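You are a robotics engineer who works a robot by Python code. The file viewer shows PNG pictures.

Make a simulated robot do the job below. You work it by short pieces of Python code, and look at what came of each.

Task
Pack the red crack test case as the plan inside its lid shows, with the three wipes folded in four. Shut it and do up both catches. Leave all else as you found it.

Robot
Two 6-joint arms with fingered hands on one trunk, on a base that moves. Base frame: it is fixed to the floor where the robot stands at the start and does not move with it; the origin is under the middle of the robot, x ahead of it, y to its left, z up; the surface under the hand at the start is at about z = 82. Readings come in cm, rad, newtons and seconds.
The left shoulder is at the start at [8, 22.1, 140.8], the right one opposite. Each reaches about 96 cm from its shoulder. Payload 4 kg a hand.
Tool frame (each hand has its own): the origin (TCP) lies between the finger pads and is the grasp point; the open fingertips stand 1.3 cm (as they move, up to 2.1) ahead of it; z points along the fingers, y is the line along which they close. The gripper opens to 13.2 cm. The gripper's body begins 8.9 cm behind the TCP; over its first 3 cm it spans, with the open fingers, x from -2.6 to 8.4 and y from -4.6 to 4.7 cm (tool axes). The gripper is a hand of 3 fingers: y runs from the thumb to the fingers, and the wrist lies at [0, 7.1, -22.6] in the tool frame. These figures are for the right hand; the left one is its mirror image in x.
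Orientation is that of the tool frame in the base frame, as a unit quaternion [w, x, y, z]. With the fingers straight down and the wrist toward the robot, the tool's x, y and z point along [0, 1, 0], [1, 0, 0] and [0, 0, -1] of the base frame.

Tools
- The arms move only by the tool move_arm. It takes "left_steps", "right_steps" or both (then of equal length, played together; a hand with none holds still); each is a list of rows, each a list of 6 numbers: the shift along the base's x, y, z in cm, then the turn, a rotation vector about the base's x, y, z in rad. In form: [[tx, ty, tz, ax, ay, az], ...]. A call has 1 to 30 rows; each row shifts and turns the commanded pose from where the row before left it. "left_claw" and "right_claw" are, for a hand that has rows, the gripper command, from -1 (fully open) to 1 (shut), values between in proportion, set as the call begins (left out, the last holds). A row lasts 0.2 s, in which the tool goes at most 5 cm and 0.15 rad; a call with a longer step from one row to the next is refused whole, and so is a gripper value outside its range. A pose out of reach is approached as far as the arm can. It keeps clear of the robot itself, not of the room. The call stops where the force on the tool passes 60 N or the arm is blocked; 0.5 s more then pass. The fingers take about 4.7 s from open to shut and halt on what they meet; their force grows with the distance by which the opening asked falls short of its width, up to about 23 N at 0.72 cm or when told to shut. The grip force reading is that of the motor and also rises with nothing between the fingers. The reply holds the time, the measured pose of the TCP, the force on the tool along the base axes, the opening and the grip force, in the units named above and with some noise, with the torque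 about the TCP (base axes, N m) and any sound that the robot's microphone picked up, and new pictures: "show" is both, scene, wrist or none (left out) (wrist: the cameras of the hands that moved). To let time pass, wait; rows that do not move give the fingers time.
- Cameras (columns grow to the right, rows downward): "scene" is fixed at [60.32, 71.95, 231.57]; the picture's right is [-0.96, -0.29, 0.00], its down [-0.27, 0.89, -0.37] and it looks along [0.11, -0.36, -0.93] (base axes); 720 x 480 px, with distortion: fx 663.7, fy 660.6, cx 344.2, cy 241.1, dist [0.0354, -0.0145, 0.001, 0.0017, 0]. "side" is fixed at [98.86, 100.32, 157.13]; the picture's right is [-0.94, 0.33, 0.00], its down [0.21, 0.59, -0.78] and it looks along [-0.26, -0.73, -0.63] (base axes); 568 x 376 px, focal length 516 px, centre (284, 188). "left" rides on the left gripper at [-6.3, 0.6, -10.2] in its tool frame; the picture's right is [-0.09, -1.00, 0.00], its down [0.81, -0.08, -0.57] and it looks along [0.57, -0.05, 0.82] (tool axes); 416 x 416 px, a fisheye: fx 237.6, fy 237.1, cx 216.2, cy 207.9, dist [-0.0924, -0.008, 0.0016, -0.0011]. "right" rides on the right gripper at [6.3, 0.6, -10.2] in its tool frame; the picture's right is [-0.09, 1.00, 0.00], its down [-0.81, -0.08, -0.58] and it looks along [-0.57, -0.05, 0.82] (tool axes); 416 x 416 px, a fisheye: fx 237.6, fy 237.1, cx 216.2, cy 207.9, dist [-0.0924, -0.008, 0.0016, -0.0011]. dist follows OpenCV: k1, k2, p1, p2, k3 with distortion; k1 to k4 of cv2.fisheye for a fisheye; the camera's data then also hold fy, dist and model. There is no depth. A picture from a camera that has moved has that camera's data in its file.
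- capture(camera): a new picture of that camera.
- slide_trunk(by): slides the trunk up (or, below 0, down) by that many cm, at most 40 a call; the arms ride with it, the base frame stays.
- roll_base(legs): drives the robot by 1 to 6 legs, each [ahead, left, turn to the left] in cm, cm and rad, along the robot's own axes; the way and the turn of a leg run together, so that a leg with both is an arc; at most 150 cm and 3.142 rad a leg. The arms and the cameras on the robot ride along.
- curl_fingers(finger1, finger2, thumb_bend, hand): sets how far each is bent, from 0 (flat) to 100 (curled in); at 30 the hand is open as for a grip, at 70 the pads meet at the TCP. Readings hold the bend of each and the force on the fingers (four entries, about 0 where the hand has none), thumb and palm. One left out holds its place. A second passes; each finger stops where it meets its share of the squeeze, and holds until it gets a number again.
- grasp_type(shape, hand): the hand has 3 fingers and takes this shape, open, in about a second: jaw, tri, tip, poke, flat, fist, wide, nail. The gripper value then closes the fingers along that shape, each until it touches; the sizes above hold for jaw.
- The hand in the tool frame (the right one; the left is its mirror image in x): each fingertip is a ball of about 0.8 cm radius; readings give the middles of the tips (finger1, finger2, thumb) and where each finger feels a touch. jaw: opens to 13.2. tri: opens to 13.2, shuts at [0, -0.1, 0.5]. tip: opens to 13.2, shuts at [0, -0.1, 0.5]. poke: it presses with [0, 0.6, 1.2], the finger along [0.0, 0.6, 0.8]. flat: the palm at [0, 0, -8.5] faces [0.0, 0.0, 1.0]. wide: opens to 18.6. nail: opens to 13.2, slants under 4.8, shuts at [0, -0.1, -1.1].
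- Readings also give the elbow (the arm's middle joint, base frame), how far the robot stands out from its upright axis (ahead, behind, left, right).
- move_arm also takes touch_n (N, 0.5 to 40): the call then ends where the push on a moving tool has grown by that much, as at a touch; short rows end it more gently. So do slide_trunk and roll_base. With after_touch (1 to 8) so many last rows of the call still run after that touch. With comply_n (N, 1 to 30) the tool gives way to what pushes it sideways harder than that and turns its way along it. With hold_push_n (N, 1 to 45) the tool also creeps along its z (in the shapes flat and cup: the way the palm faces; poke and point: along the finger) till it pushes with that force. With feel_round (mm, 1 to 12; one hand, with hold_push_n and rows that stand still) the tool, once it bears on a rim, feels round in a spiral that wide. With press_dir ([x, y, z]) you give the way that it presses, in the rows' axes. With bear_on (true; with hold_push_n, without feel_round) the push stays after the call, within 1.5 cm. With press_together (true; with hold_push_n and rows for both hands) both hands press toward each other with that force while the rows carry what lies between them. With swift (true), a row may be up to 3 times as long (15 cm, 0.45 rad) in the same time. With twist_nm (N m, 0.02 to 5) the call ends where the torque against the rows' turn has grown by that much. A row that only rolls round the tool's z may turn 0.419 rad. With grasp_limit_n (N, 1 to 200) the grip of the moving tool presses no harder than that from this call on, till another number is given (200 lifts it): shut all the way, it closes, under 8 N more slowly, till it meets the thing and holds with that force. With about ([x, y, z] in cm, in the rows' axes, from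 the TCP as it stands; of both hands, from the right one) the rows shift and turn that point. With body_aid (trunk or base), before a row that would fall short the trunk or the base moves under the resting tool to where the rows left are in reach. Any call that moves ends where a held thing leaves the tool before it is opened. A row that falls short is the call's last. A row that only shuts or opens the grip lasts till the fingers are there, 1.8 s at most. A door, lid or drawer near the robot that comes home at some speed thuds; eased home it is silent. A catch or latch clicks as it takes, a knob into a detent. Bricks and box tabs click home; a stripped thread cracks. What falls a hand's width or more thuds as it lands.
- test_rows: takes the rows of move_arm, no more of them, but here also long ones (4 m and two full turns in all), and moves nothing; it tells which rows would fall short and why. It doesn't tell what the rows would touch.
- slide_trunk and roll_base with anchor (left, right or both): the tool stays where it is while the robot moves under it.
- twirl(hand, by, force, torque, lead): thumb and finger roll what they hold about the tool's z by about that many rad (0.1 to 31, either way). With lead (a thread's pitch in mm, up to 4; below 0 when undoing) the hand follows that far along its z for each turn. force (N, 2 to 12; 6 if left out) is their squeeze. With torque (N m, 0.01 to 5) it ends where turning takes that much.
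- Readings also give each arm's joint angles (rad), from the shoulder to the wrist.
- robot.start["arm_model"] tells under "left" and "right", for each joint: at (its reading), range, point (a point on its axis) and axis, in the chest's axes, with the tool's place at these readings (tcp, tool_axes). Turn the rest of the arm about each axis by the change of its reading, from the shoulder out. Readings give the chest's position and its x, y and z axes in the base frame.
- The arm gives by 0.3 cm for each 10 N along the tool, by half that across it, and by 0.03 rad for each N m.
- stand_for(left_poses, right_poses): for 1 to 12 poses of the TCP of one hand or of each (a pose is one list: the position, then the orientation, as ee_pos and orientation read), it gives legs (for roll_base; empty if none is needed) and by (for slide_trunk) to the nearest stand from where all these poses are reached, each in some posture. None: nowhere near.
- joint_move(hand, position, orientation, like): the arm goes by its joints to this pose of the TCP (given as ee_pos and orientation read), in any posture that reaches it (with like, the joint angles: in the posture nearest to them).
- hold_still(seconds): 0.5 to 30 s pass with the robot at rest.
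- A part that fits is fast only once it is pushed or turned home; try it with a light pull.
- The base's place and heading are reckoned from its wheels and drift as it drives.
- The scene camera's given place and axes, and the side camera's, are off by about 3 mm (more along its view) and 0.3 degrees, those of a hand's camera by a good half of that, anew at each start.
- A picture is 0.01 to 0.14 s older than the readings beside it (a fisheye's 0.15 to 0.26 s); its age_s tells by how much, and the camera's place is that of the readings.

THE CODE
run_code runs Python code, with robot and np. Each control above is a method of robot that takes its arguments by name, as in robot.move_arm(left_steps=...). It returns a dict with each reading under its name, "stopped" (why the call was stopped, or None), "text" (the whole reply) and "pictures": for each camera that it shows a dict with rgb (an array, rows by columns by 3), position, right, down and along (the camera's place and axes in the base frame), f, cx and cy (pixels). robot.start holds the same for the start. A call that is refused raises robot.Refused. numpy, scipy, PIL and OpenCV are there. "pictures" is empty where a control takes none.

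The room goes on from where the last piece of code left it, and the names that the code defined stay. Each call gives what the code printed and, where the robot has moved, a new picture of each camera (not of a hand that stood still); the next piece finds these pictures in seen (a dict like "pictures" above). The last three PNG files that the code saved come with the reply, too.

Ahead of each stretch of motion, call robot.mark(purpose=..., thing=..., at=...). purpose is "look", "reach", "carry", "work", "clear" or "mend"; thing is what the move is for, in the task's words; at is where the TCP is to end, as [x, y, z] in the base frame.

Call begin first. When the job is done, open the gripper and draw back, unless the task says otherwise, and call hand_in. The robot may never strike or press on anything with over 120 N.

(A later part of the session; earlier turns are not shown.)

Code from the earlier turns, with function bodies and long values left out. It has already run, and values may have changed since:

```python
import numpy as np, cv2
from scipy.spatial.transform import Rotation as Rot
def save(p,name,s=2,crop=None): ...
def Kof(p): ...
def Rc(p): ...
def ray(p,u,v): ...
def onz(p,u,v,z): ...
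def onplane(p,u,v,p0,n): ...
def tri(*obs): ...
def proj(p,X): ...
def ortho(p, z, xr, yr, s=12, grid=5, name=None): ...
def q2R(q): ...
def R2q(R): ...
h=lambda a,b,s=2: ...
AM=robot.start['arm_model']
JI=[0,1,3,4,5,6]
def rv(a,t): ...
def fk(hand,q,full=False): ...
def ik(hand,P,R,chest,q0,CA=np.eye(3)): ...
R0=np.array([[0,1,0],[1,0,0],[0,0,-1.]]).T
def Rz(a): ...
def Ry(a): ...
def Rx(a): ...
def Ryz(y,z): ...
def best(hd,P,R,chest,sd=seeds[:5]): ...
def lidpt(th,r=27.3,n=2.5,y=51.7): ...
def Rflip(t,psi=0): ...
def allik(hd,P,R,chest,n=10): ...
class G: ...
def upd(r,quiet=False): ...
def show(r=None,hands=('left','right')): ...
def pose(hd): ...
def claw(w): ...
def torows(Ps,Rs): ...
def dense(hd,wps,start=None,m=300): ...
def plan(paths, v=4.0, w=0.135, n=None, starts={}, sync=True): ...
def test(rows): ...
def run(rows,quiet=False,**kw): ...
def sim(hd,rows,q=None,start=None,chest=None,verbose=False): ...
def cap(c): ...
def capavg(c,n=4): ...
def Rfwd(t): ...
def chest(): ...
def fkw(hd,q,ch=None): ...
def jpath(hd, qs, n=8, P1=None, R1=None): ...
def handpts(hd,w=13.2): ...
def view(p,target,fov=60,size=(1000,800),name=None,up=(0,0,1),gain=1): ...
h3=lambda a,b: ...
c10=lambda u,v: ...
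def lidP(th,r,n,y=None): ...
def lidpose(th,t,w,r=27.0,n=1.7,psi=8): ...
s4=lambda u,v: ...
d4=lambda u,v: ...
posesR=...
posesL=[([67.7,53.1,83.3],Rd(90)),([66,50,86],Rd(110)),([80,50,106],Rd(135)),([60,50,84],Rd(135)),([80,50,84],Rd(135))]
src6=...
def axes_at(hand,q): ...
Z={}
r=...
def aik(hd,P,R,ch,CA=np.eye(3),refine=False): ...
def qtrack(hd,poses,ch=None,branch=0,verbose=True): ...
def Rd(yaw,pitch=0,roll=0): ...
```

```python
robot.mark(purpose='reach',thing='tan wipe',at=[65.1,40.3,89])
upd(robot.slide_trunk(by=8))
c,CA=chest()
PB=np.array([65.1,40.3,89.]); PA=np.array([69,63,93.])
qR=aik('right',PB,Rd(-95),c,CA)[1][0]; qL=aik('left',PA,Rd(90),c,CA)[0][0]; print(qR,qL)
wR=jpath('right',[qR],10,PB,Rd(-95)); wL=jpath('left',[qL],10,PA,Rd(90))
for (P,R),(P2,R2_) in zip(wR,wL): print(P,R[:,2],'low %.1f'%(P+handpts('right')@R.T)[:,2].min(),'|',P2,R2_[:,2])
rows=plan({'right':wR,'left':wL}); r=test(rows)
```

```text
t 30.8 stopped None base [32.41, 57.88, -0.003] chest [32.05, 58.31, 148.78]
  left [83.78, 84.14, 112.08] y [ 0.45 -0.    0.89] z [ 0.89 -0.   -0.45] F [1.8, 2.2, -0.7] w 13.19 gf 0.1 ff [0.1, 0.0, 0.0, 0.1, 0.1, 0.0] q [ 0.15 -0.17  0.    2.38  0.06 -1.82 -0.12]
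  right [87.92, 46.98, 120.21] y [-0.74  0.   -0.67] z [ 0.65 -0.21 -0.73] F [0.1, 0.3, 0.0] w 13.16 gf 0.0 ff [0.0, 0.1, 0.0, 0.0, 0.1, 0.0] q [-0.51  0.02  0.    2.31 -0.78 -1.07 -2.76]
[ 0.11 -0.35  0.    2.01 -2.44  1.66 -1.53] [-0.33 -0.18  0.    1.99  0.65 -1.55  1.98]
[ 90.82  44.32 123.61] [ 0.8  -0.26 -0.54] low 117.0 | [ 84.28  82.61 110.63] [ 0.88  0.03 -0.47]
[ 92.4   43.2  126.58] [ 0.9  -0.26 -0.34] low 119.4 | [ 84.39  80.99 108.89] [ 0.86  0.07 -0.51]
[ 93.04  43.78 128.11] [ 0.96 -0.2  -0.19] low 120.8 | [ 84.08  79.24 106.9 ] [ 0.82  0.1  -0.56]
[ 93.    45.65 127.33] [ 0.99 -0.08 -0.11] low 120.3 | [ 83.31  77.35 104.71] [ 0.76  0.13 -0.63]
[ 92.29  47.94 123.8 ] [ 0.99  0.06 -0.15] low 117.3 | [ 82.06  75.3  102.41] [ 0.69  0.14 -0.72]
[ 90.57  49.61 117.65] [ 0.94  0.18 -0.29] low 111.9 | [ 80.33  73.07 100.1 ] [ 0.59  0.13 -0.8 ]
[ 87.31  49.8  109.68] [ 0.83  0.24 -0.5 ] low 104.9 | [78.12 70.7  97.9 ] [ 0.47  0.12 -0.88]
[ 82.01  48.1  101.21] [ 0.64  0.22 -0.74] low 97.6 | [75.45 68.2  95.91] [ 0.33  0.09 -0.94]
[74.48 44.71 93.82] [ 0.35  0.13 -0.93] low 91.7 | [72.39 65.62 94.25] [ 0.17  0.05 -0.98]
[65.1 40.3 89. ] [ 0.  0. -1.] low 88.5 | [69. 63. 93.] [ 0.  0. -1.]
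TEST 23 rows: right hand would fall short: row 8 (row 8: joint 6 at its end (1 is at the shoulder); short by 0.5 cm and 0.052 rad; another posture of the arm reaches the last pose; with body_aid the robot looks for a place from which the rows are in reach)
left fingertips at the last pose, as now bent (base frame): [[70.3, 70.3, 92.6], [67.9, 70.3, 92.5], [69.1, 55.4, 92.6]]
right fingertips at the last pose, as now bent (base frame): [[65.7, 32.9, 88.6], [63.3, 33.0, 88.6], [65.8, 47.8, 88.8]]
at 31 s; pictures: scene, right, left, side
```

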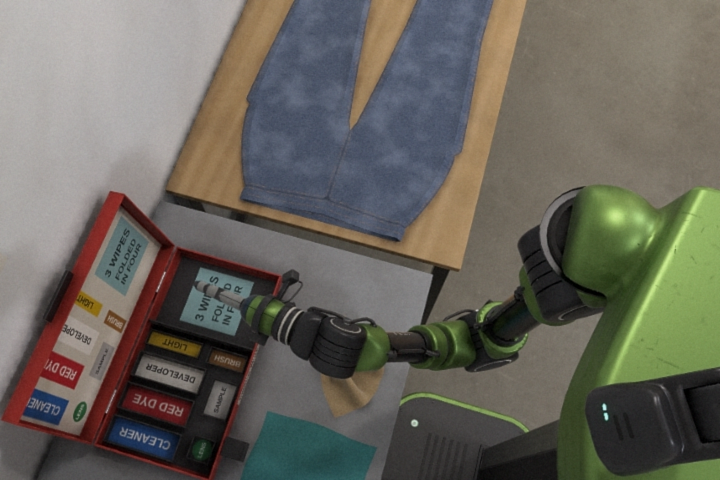

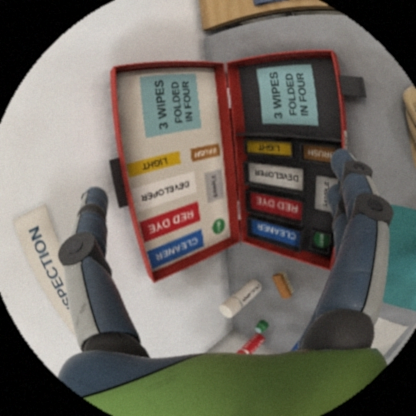

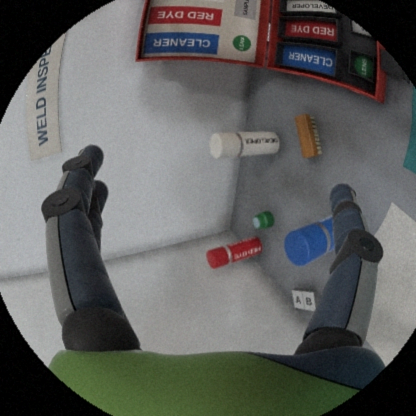

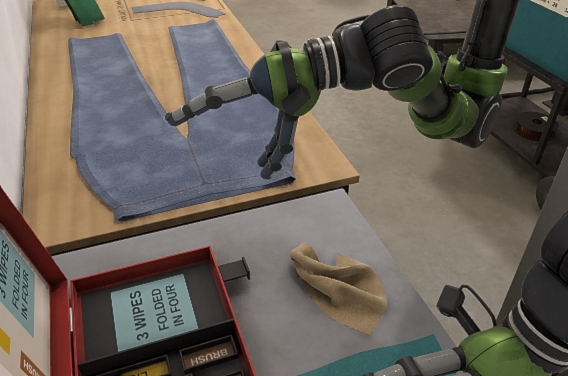

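```python
R7=capavg('right'); L7=capavg('left')
vias=[np.array([-0.33,-0.15,0,2.15,-1.55,-0.4,-2.1]),np.array([-0.18,-0.27,0,2.02,-1.85,0.4,-1.82])]
wR=jpath('right',vias+[qR],14,PB,Rd(-95)); wL=jpath('left',[qL],14,PA,Rd(90))
for (P,R),(P2,R2_) in zip(wR,wL): print(P,R[:,2],'low %.1f'%(P+handpts('right')@R.T)[:,2].min(),'|',P2)
rows=plan({'right':wR,'left':wL}); r=test(rows)
```

```text
[ 89.67  42.69 121.48] [ 0.75 -0.32 -0.59] low 115.1 | [ 84.18  83.05 111.08]
[ 90.78  40.32 122.74] [ 0.82 -0.37 -0.44] low 115.8 | [ 84.38  81.92 109.92]
[ 91.58  39.91 123.05] [ 0.88 -0.36 -0.32] low 115.8 | [ 84.37  80.74 108.62]
[ 92.16  40.96 121.84] [ 0.92 -0.29 -0.27] low 114.6 | [ 84.15  79.5  107.2 ]
[ 92.33  42.99 118.84] [ 0.94 -0.18 -0.28] low 111.8 | [ 83.69  78.18 105.67]
[ 91.73  45.39 114.7 ] [ 0.94 -0.06 -0.34] low 108.0 | [ 83.    76.78 104.06]
[ 90.28  47.58 110.49] [ 0.9   0.06 -0.42] low 104.2 | [ 82.06  75.3  102.41]
[ 88.28  49.04 107.02] [ 0.85  0.15 -0.51] low 101.2 | [ 80.88  73.72 100.76]
[ 85.73  49.67 103.53] [ 0.77  0.2  -0.61] low 98.3 | [79.44 72.07 99.14]
[82.54 49.44 99.79] [ 0.66  0.23 -0.72] low 95.3 | [77.77 70.35 97.6 ]
[78.77 48.32 96.12] [ 0.52  0.21 -0.83] low 92.5 | [75.86 68.56 96.18]
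[74.51 46.32 92.9 ] [ 0.36  0.17 -0.92] low 90.3 | [73.75 66.73 94.91]
[69.9  43.58 90.43] [ 0.19  0.09 -0.98] low 88.9 | [71.45 64.87 93.84]
[65.1 40.3 89. ] [ 0.  0. -1.] low 88.5 | [69. 63. 93.]
TEST 21 rows: every row is in reach
left fingertips at the last pose, as now bent (base frame): [[70.3, 70.4, 92.6], [67.9, 70.4, 92.6], [69.1, 55.5, 92.7]]
right fingertips at the last pose, as now bent (base frame): [[65.7, 32.9, 88.6], [63.3, 33.0, 88.7], [65.8, 47.8, 88.8]]
at 31 s; pictures: scene, side
```

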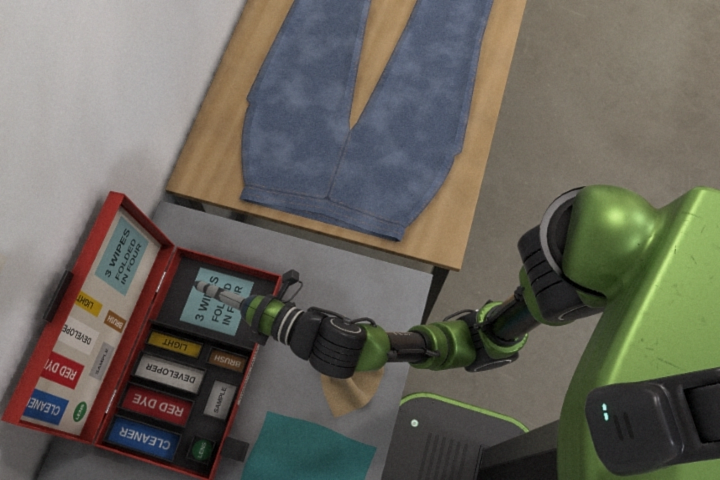

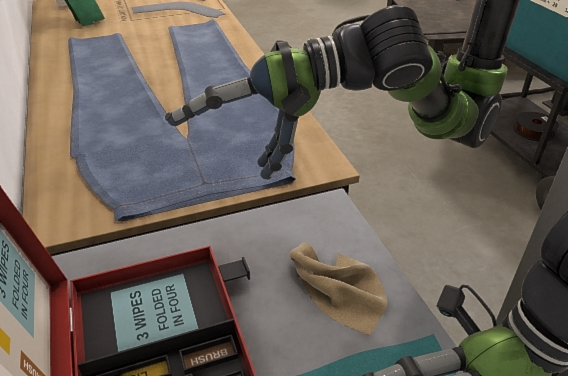

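```python
robot.mark(purpose='reach',thing='tan wipe',at=list(PB))
run(rows,right_claw=claw(2.8),left_claw=claw(2.8))
print(G.last['right_fingertips'],G.last['left_fingertips'])
R8=capavg('right'); L8=capavg('left'); save(R8,'a.png',3); ortho(R8,82.3,(54,78),(26,58),s=34,grid=2,name='b.png'); ortho(L8,82.3,(50,86),(36,90),s=20,grid=2,name='c.png')
```

```text
t 36.2 stopped None base [32.41, 57.88, -0.003] chest [32.04, 58.24, 148.76]
  left [69.04, 62.93, 93.12] y [ 0.  1. -0.] z [ 0. -0. -1.] F [0.5, -1.1, -3.0] w 2.81 gf 0.1 ff [0.0, 0.0, 0.0, 0.0, 0.1, 0.0] q [-0.34 -0.19  0.    2.    0.65 -1.54  1.98]
  right [65.14, 40.31, 89.14] y [-0.08 -1.   -0.01] z [-0.01  0.01 -1.  ] F [2.9, 2.4, -1.3] w 2.72 gf 0.1 ff [0.0, 0.0, 0.0, 0.0, 0.0, 0.1] q [ 0.12 -0.35  0.    2.02 -2.44  1.67 -1.54]
[[1.18, 2.14, 0.47], [-1.21, 2.2, 0.43], [-0.03, -2.37, 0.39]] [[-1.2, 2.15, 0.44], [1.19, 2.21, 0.52], [-0.06, -2.3, 0.39]]
at 36 s; pictures: scene, right, left, side, a.png, b.png, c.png
```

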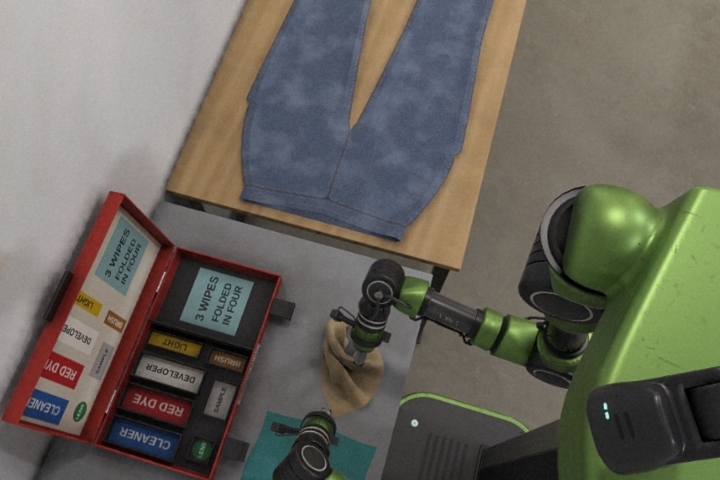

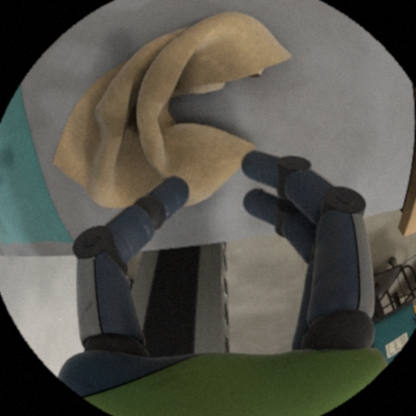

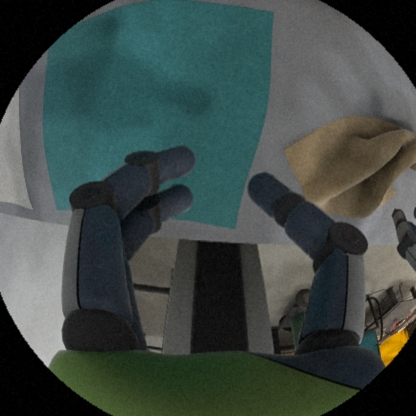

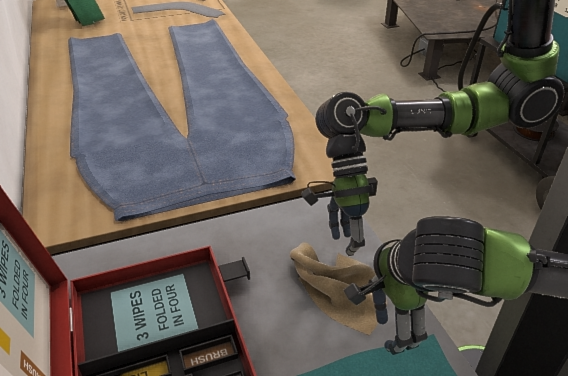

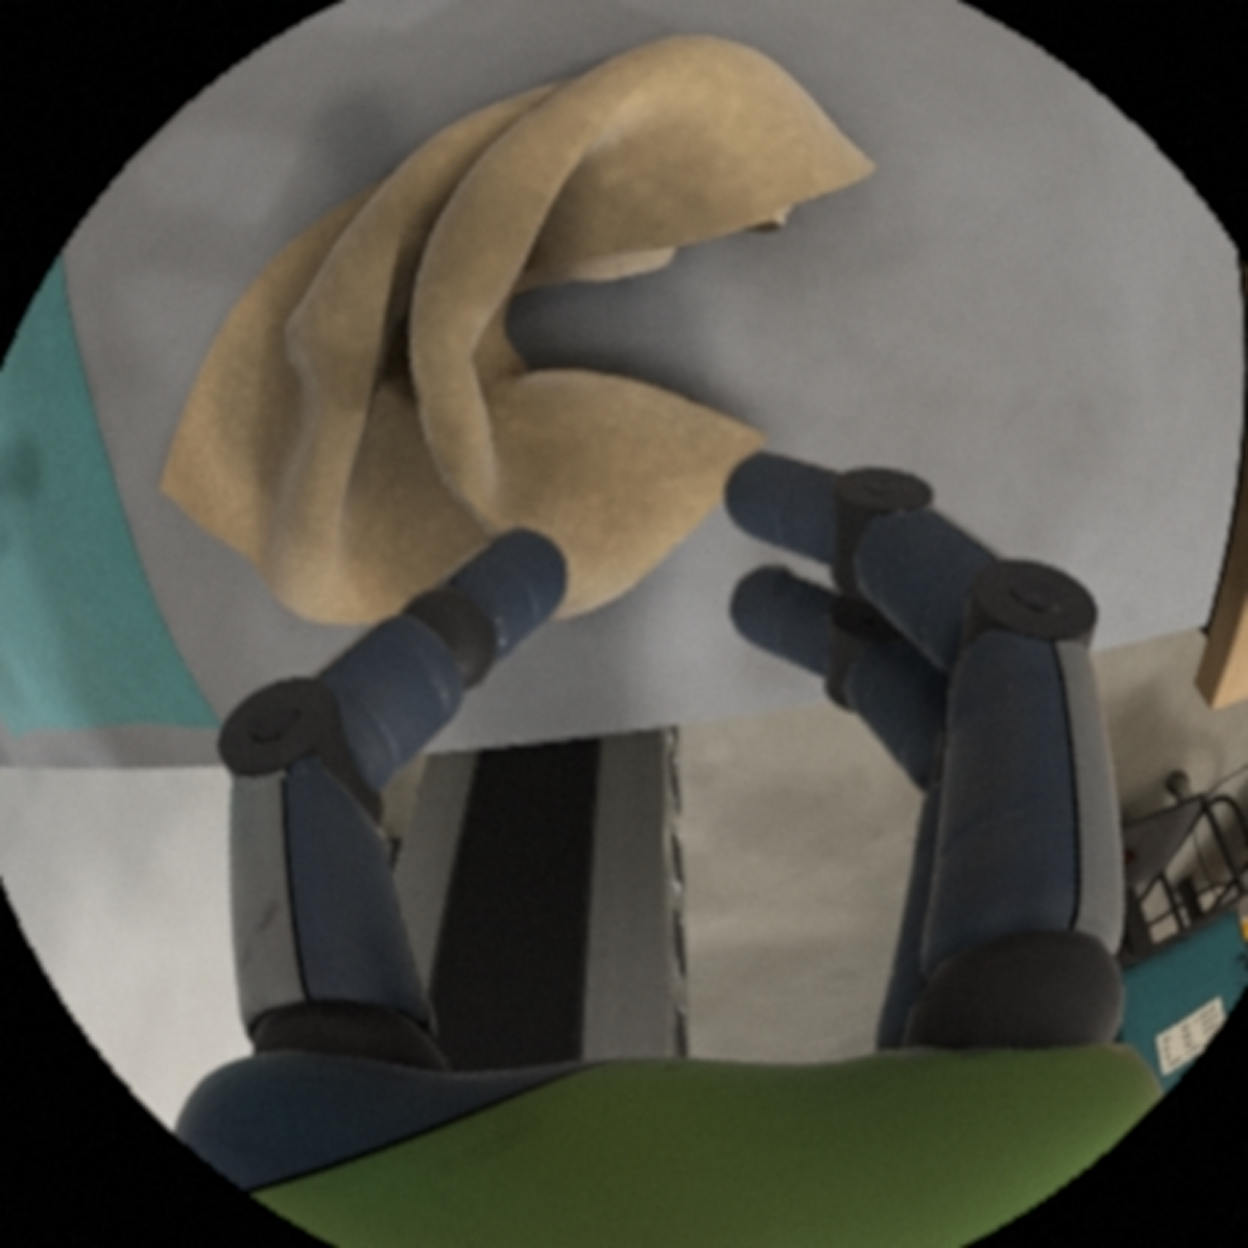

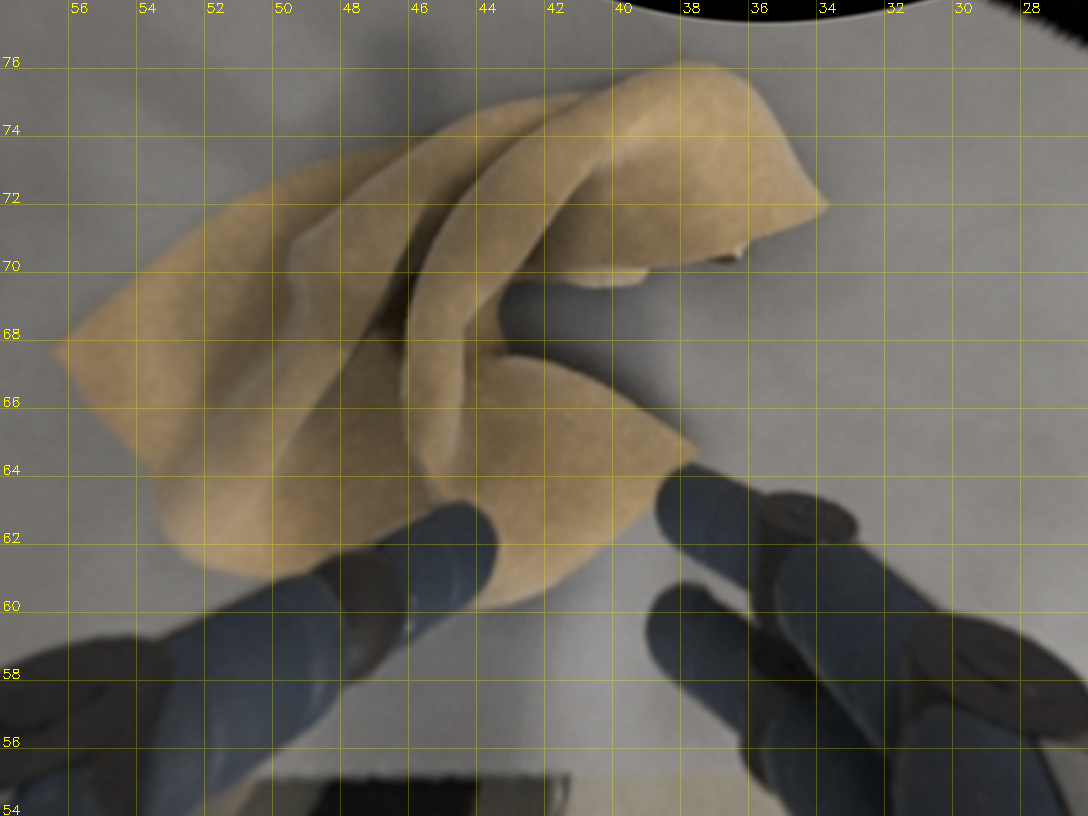

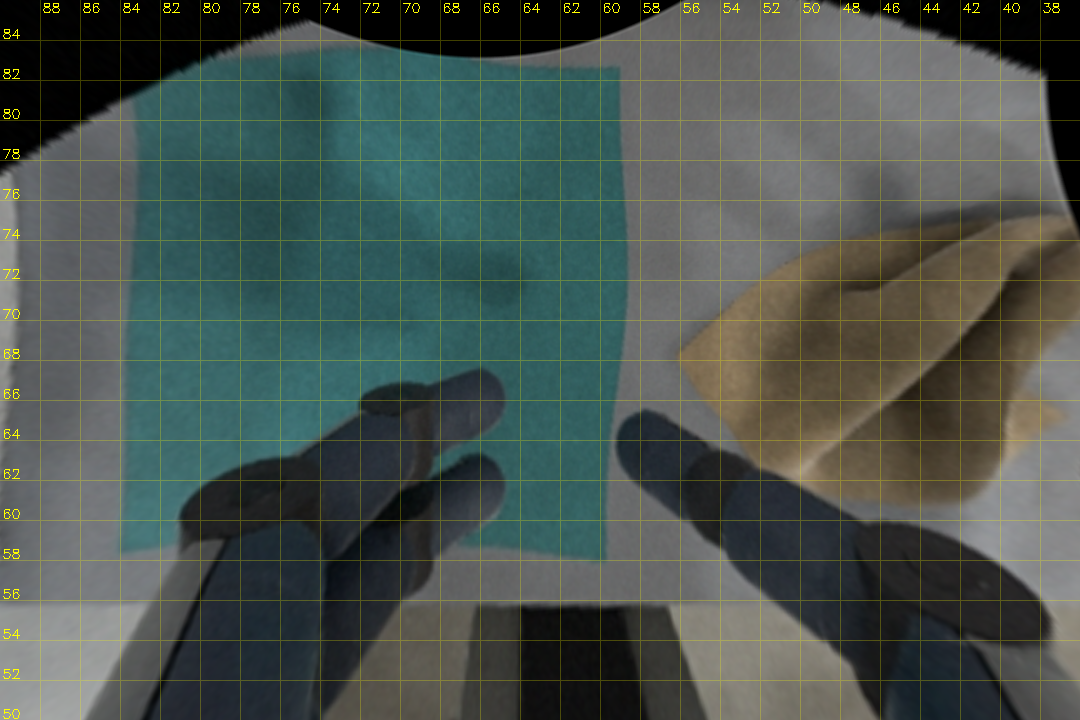

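```python
Z0=[0,0,0,0,0,0]
robot.mark(purpose='reach',thing='tan wipe',at=[64.3,40.7,83.4])
run(plan({'right':[([64.3,40.6,86.5],None),([64.3,40.6,84.2],Rd(-95))]},v=2),right_claw=claw(2.2),quiet=True)
r=upd(robot.move_arm(right_steps=[Z0]*4,hold_push_n=4)); print(r['right_fingertips'])
Ra=capavg('right',2); save(Ra,'a.png',3)
```

```text
t 38.6 stopped None base [32.41, 57.88, -0.003] chest [32.03, 58.25, 148.77]
  left [69.04, 62.94, 93.12] y [ 0.  1. -0.] z [ 0. -0. -1.] F [0.5, -0.8, -3.0] w 2.81 gf 0.1 ff [0.0, 0.0, 0.0, 0.0, 0.1, 0.0] q [-0.34 -0.19  0.    2.    0.65 -1.54  1.98]
  right [64.3, 40.56, 83.6] y [-0.09 -1.   -0.  ] z [ 0. -0. -1.] F [3.5, 2.3, -0.8] w 2.18 gf 0.1 ff [0.1, 0.0, 0.0, 0.0, 0.0, 0.0] q [ 0.11 -0.37  0.    1.87 -2.44  1.52 -1.64]
[[1.26, 1.73, 0.56], [-1.19, 1.94, 0.54], [-0.03, -2.0, 0.35]]
at 39 s; pictures: scene, right, side, a.png
```

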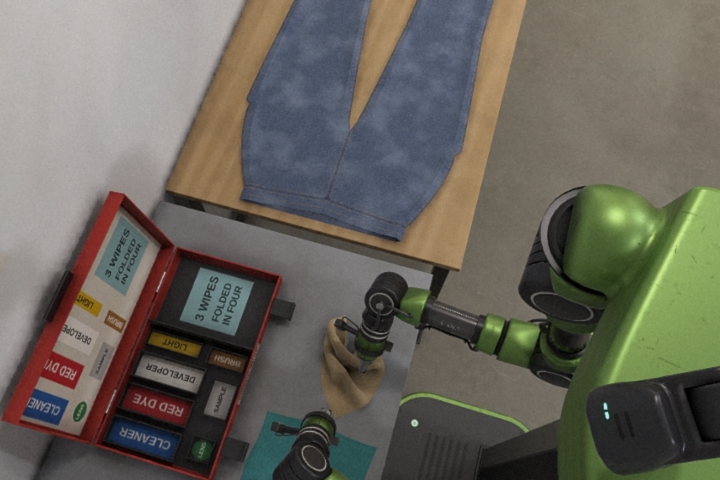

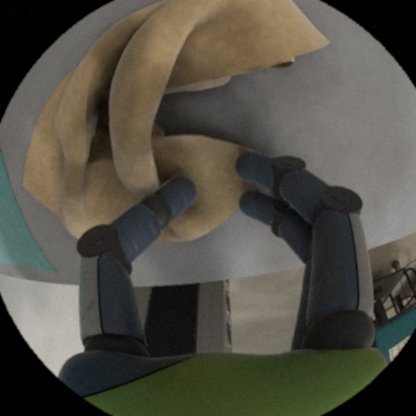

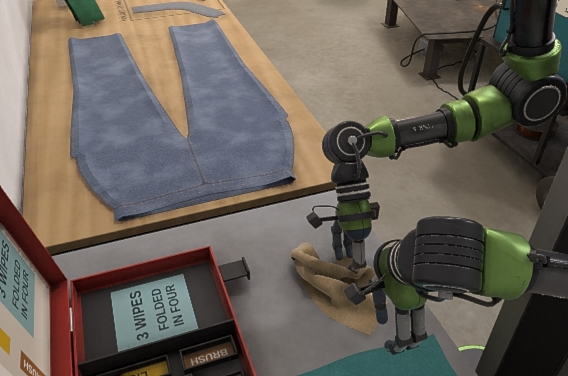

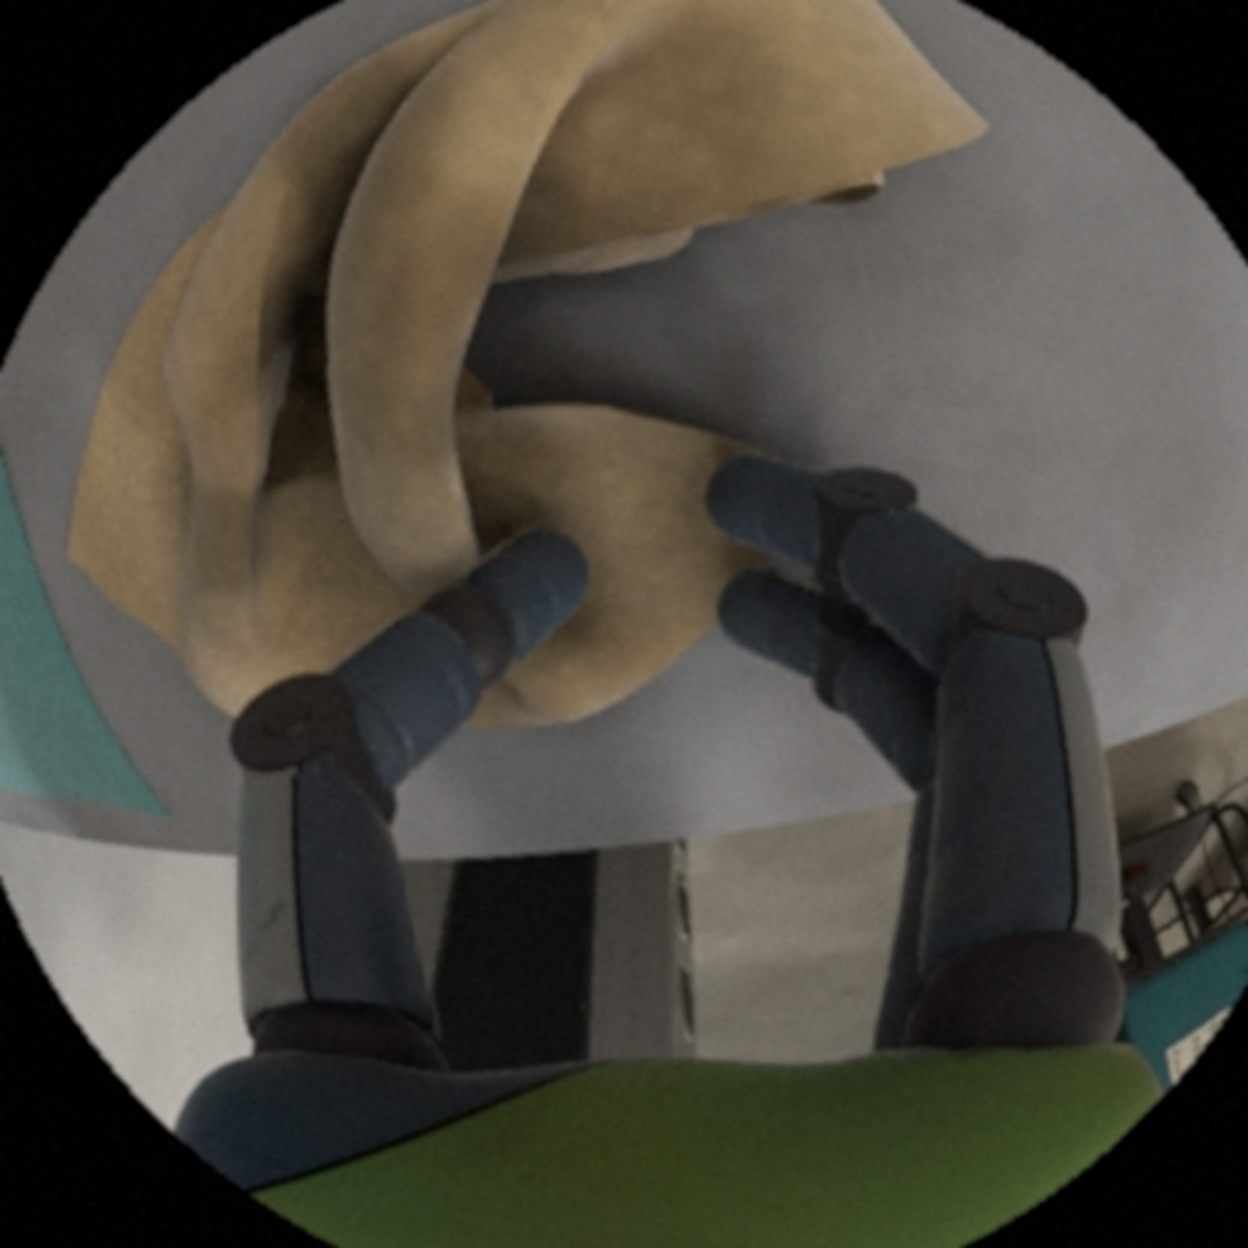

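```python
r=upd(robot.move_arm(right_steps=[Z0]*5,hold_push_n=4)); print(r['right_fingertips'])
if sum(r['right_finger forces'])>1.5:
    robot.mark(purpose='work',thing='tan wipe',at=r['right_ee_pos'])
    r=upd(robot.move_arm(right_steps=[Z0]*2,hold_push_n=4,right_claw=1,grasp_limit_n=200)); print(r['right_fingertips'])
Ra=capavg('right',2); save(Ra,'a.png',3)
```

```text
t 40.0 stopped None base [32.41, 57.88, -0.003] chest [31.98, 58.26, 148.77]
  left [69.01, 62.94, 93.12] y [ 0.  1. -0.] z [ 0. -0. -1.] F [0.5, -0.6, -2.9] w 2.81 gf 0.1 ff [0.0, 0.0, 0.0, 0.0, 0.0, 0.0] q [-0.34 -0.19  0.    2.    0.65 -1.54  1.98]
  right [64.27, 40.58, 83.48] y [-0.09 -1.   -0.  ] z [ 0.  0. -1.] F [2.9, 1.6, 4.7] w 2.17 gf 0.0 ff [0.0, 0.0, 0.0, 0.1, 0.0, 0.0] q [ 0.11 -0.37  0.    1.87 -2.44  1.52 -1.64]
[[1.26, 1.73, 0.56], [-1.19, 1.94, 0.54], [-0.03, -2.0, 0.35]]
at 40 s; pictures: scene, side, a.png
```

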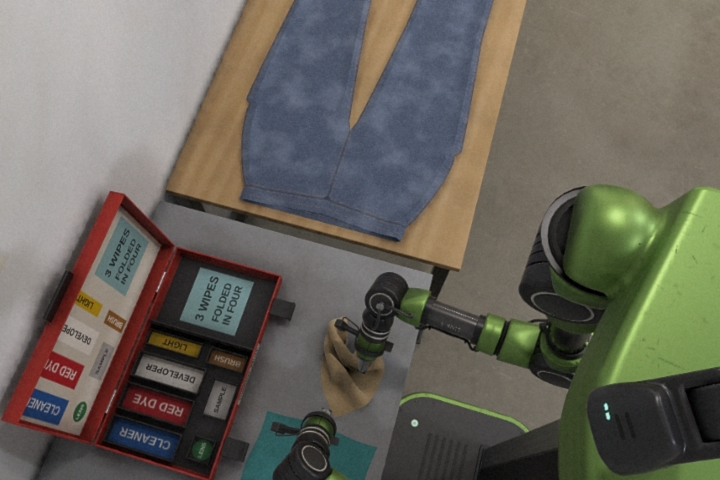

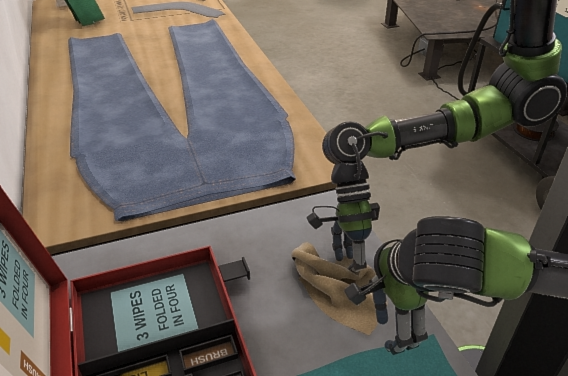

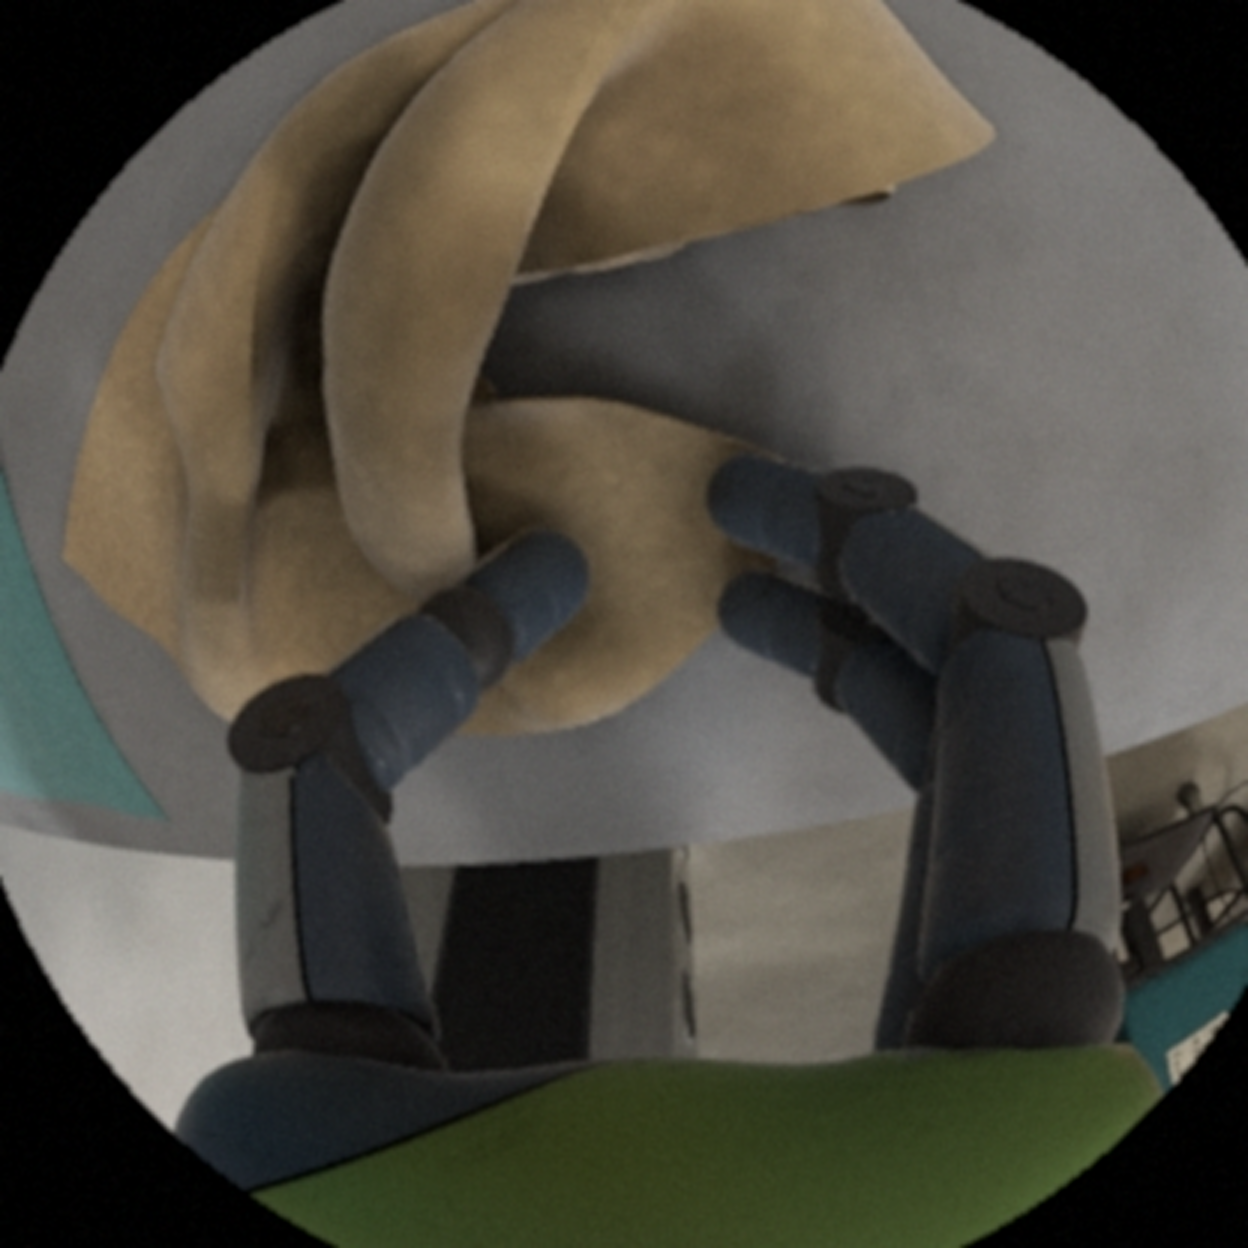

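```python
robot.mark(purpose='work',thing='tan wipe',at=[63,36,87])
r=upd(robot.move_arm(right_steps=[Z0]*2,hold_push_n=4,right_claw=1,grasp_limit_n=200)); print(r['right_fingertips'])
Ra=capavg('right',2); save(Ra,'a.png',3)
```

```text
t 42.1 stopped None base [32.41, 57.88, -0.003] chest [32.02, 58.25, 148.76]
  left [69.03, 62.94, 93.13] y [ 0.  1. -0.] z [ 0. -0. -1.] F [0.6, -0.9, -3.4] w 2.81 gf 0.1 ff [0.1, 0.0, 0.0, 0.0, 0.1, 0.0] q [-0.34 -0.19  0.    2.    0.65 -1.54  1.98]
  right [64.24, 40.57, 83.38] y [-0.09 -1.   -0.  ] z [ 0. -0. -1.] F [3.1, 2.2, 0.7] w 0.0 gf 23.5 ff [0.1, 0.1, 0.0, 0.1, 0.1, 0.0] q [ 0.11 -0.37  0.    1.86 -2.44  1.52 -1.64]
[[1.25, -0.14, 0.38], [-1.3, -0.01, 0.37], [0.0, -0.17, 0.18]]
at 42 s; pictures: scene, right, side, a.png
```

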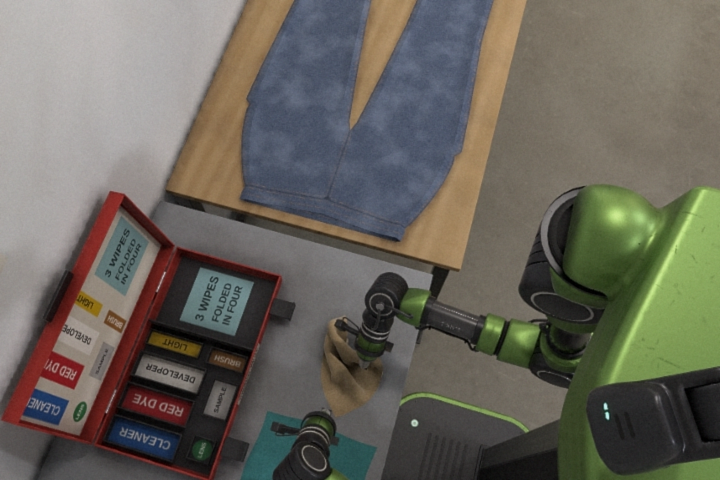

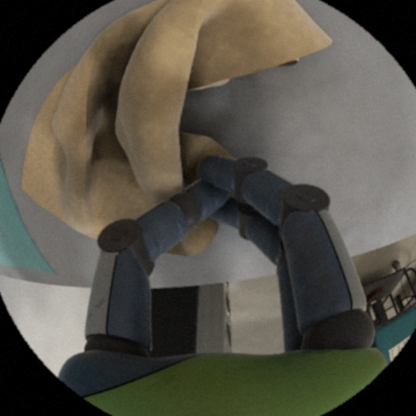

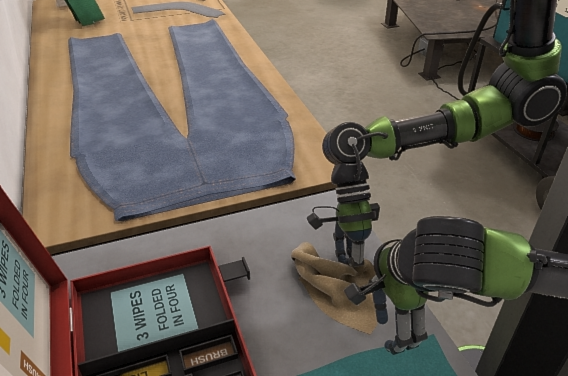

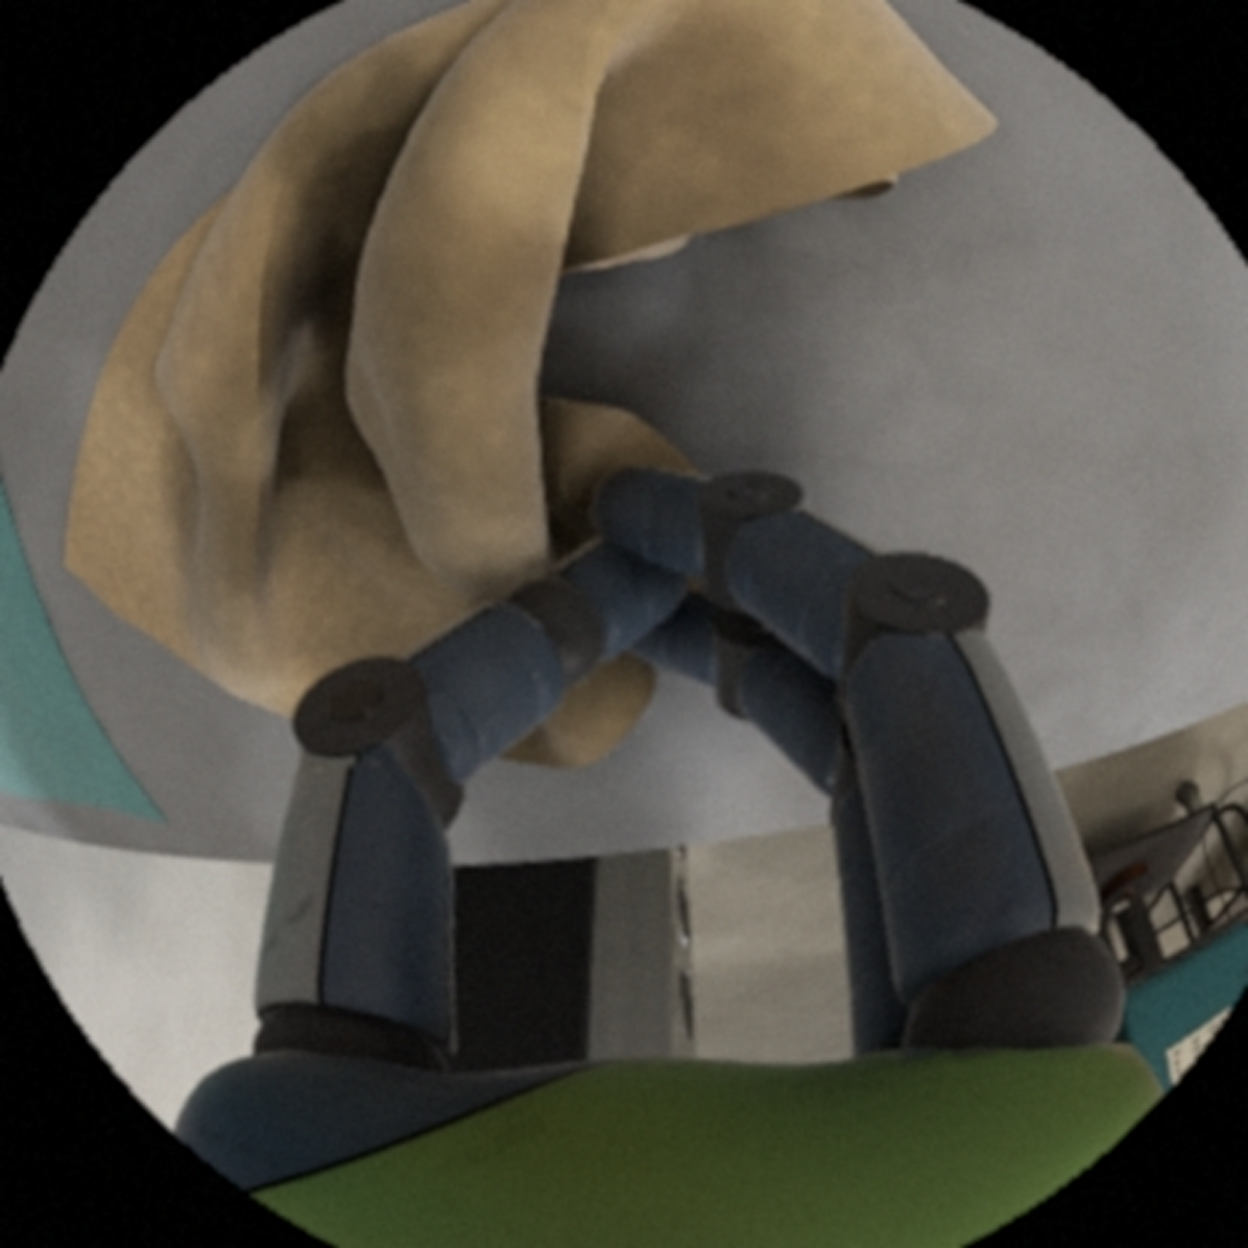

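```python
P,R=pose('right')
robot.mark(purpose='work',thing='tan wipe',at=[63.5,34,87.5])
run(plan({'right':[(P+[0,-.3,1.6],None),([63.5,34,87.5],Rd(-105))]},v=1.6))
Ra=capavg('right',2); La=capavg('left',2); save(Ra,'a.png',3); ortho(La,82.3,(54,80),(26,64),s=28,grid=2,name='b.png'); save(cap('side'),'c.png',6,(260,190,420,350))
```

```text
t 44.3 stopped None base [32.41, 57.88, -0.003] chest [32.03, 58.24, 148.76]
  left [69.04, 62.93, 93.12] y [ 0.  1. -0.] z [ 0. -0. -1.] F [0.3, -0.9, -3.4] w 2.81 gf 0.0 ff [0.0, 0.0, 0.0, 0.0, 0.0, 0.0] q [-0.34 -0.19  0.    2.    0.65 -1.54  1.98]
  right [63.54, 34.01, 87.52] y [-0.26 -0.97  0.01] z [-0.01 -0.   -1.  ] F [2.8, 2.0, -1.4] w 0.0 gf 22.4 ff [0.1, 0.0, 0.0, 0.1, 0.0, 0.1] q [ 0.38 -0.39  0.    2.   -2.45  1.69 -1.64]
at 44 s; pictures: scene, right, side, a.png, b.png, c.png
```

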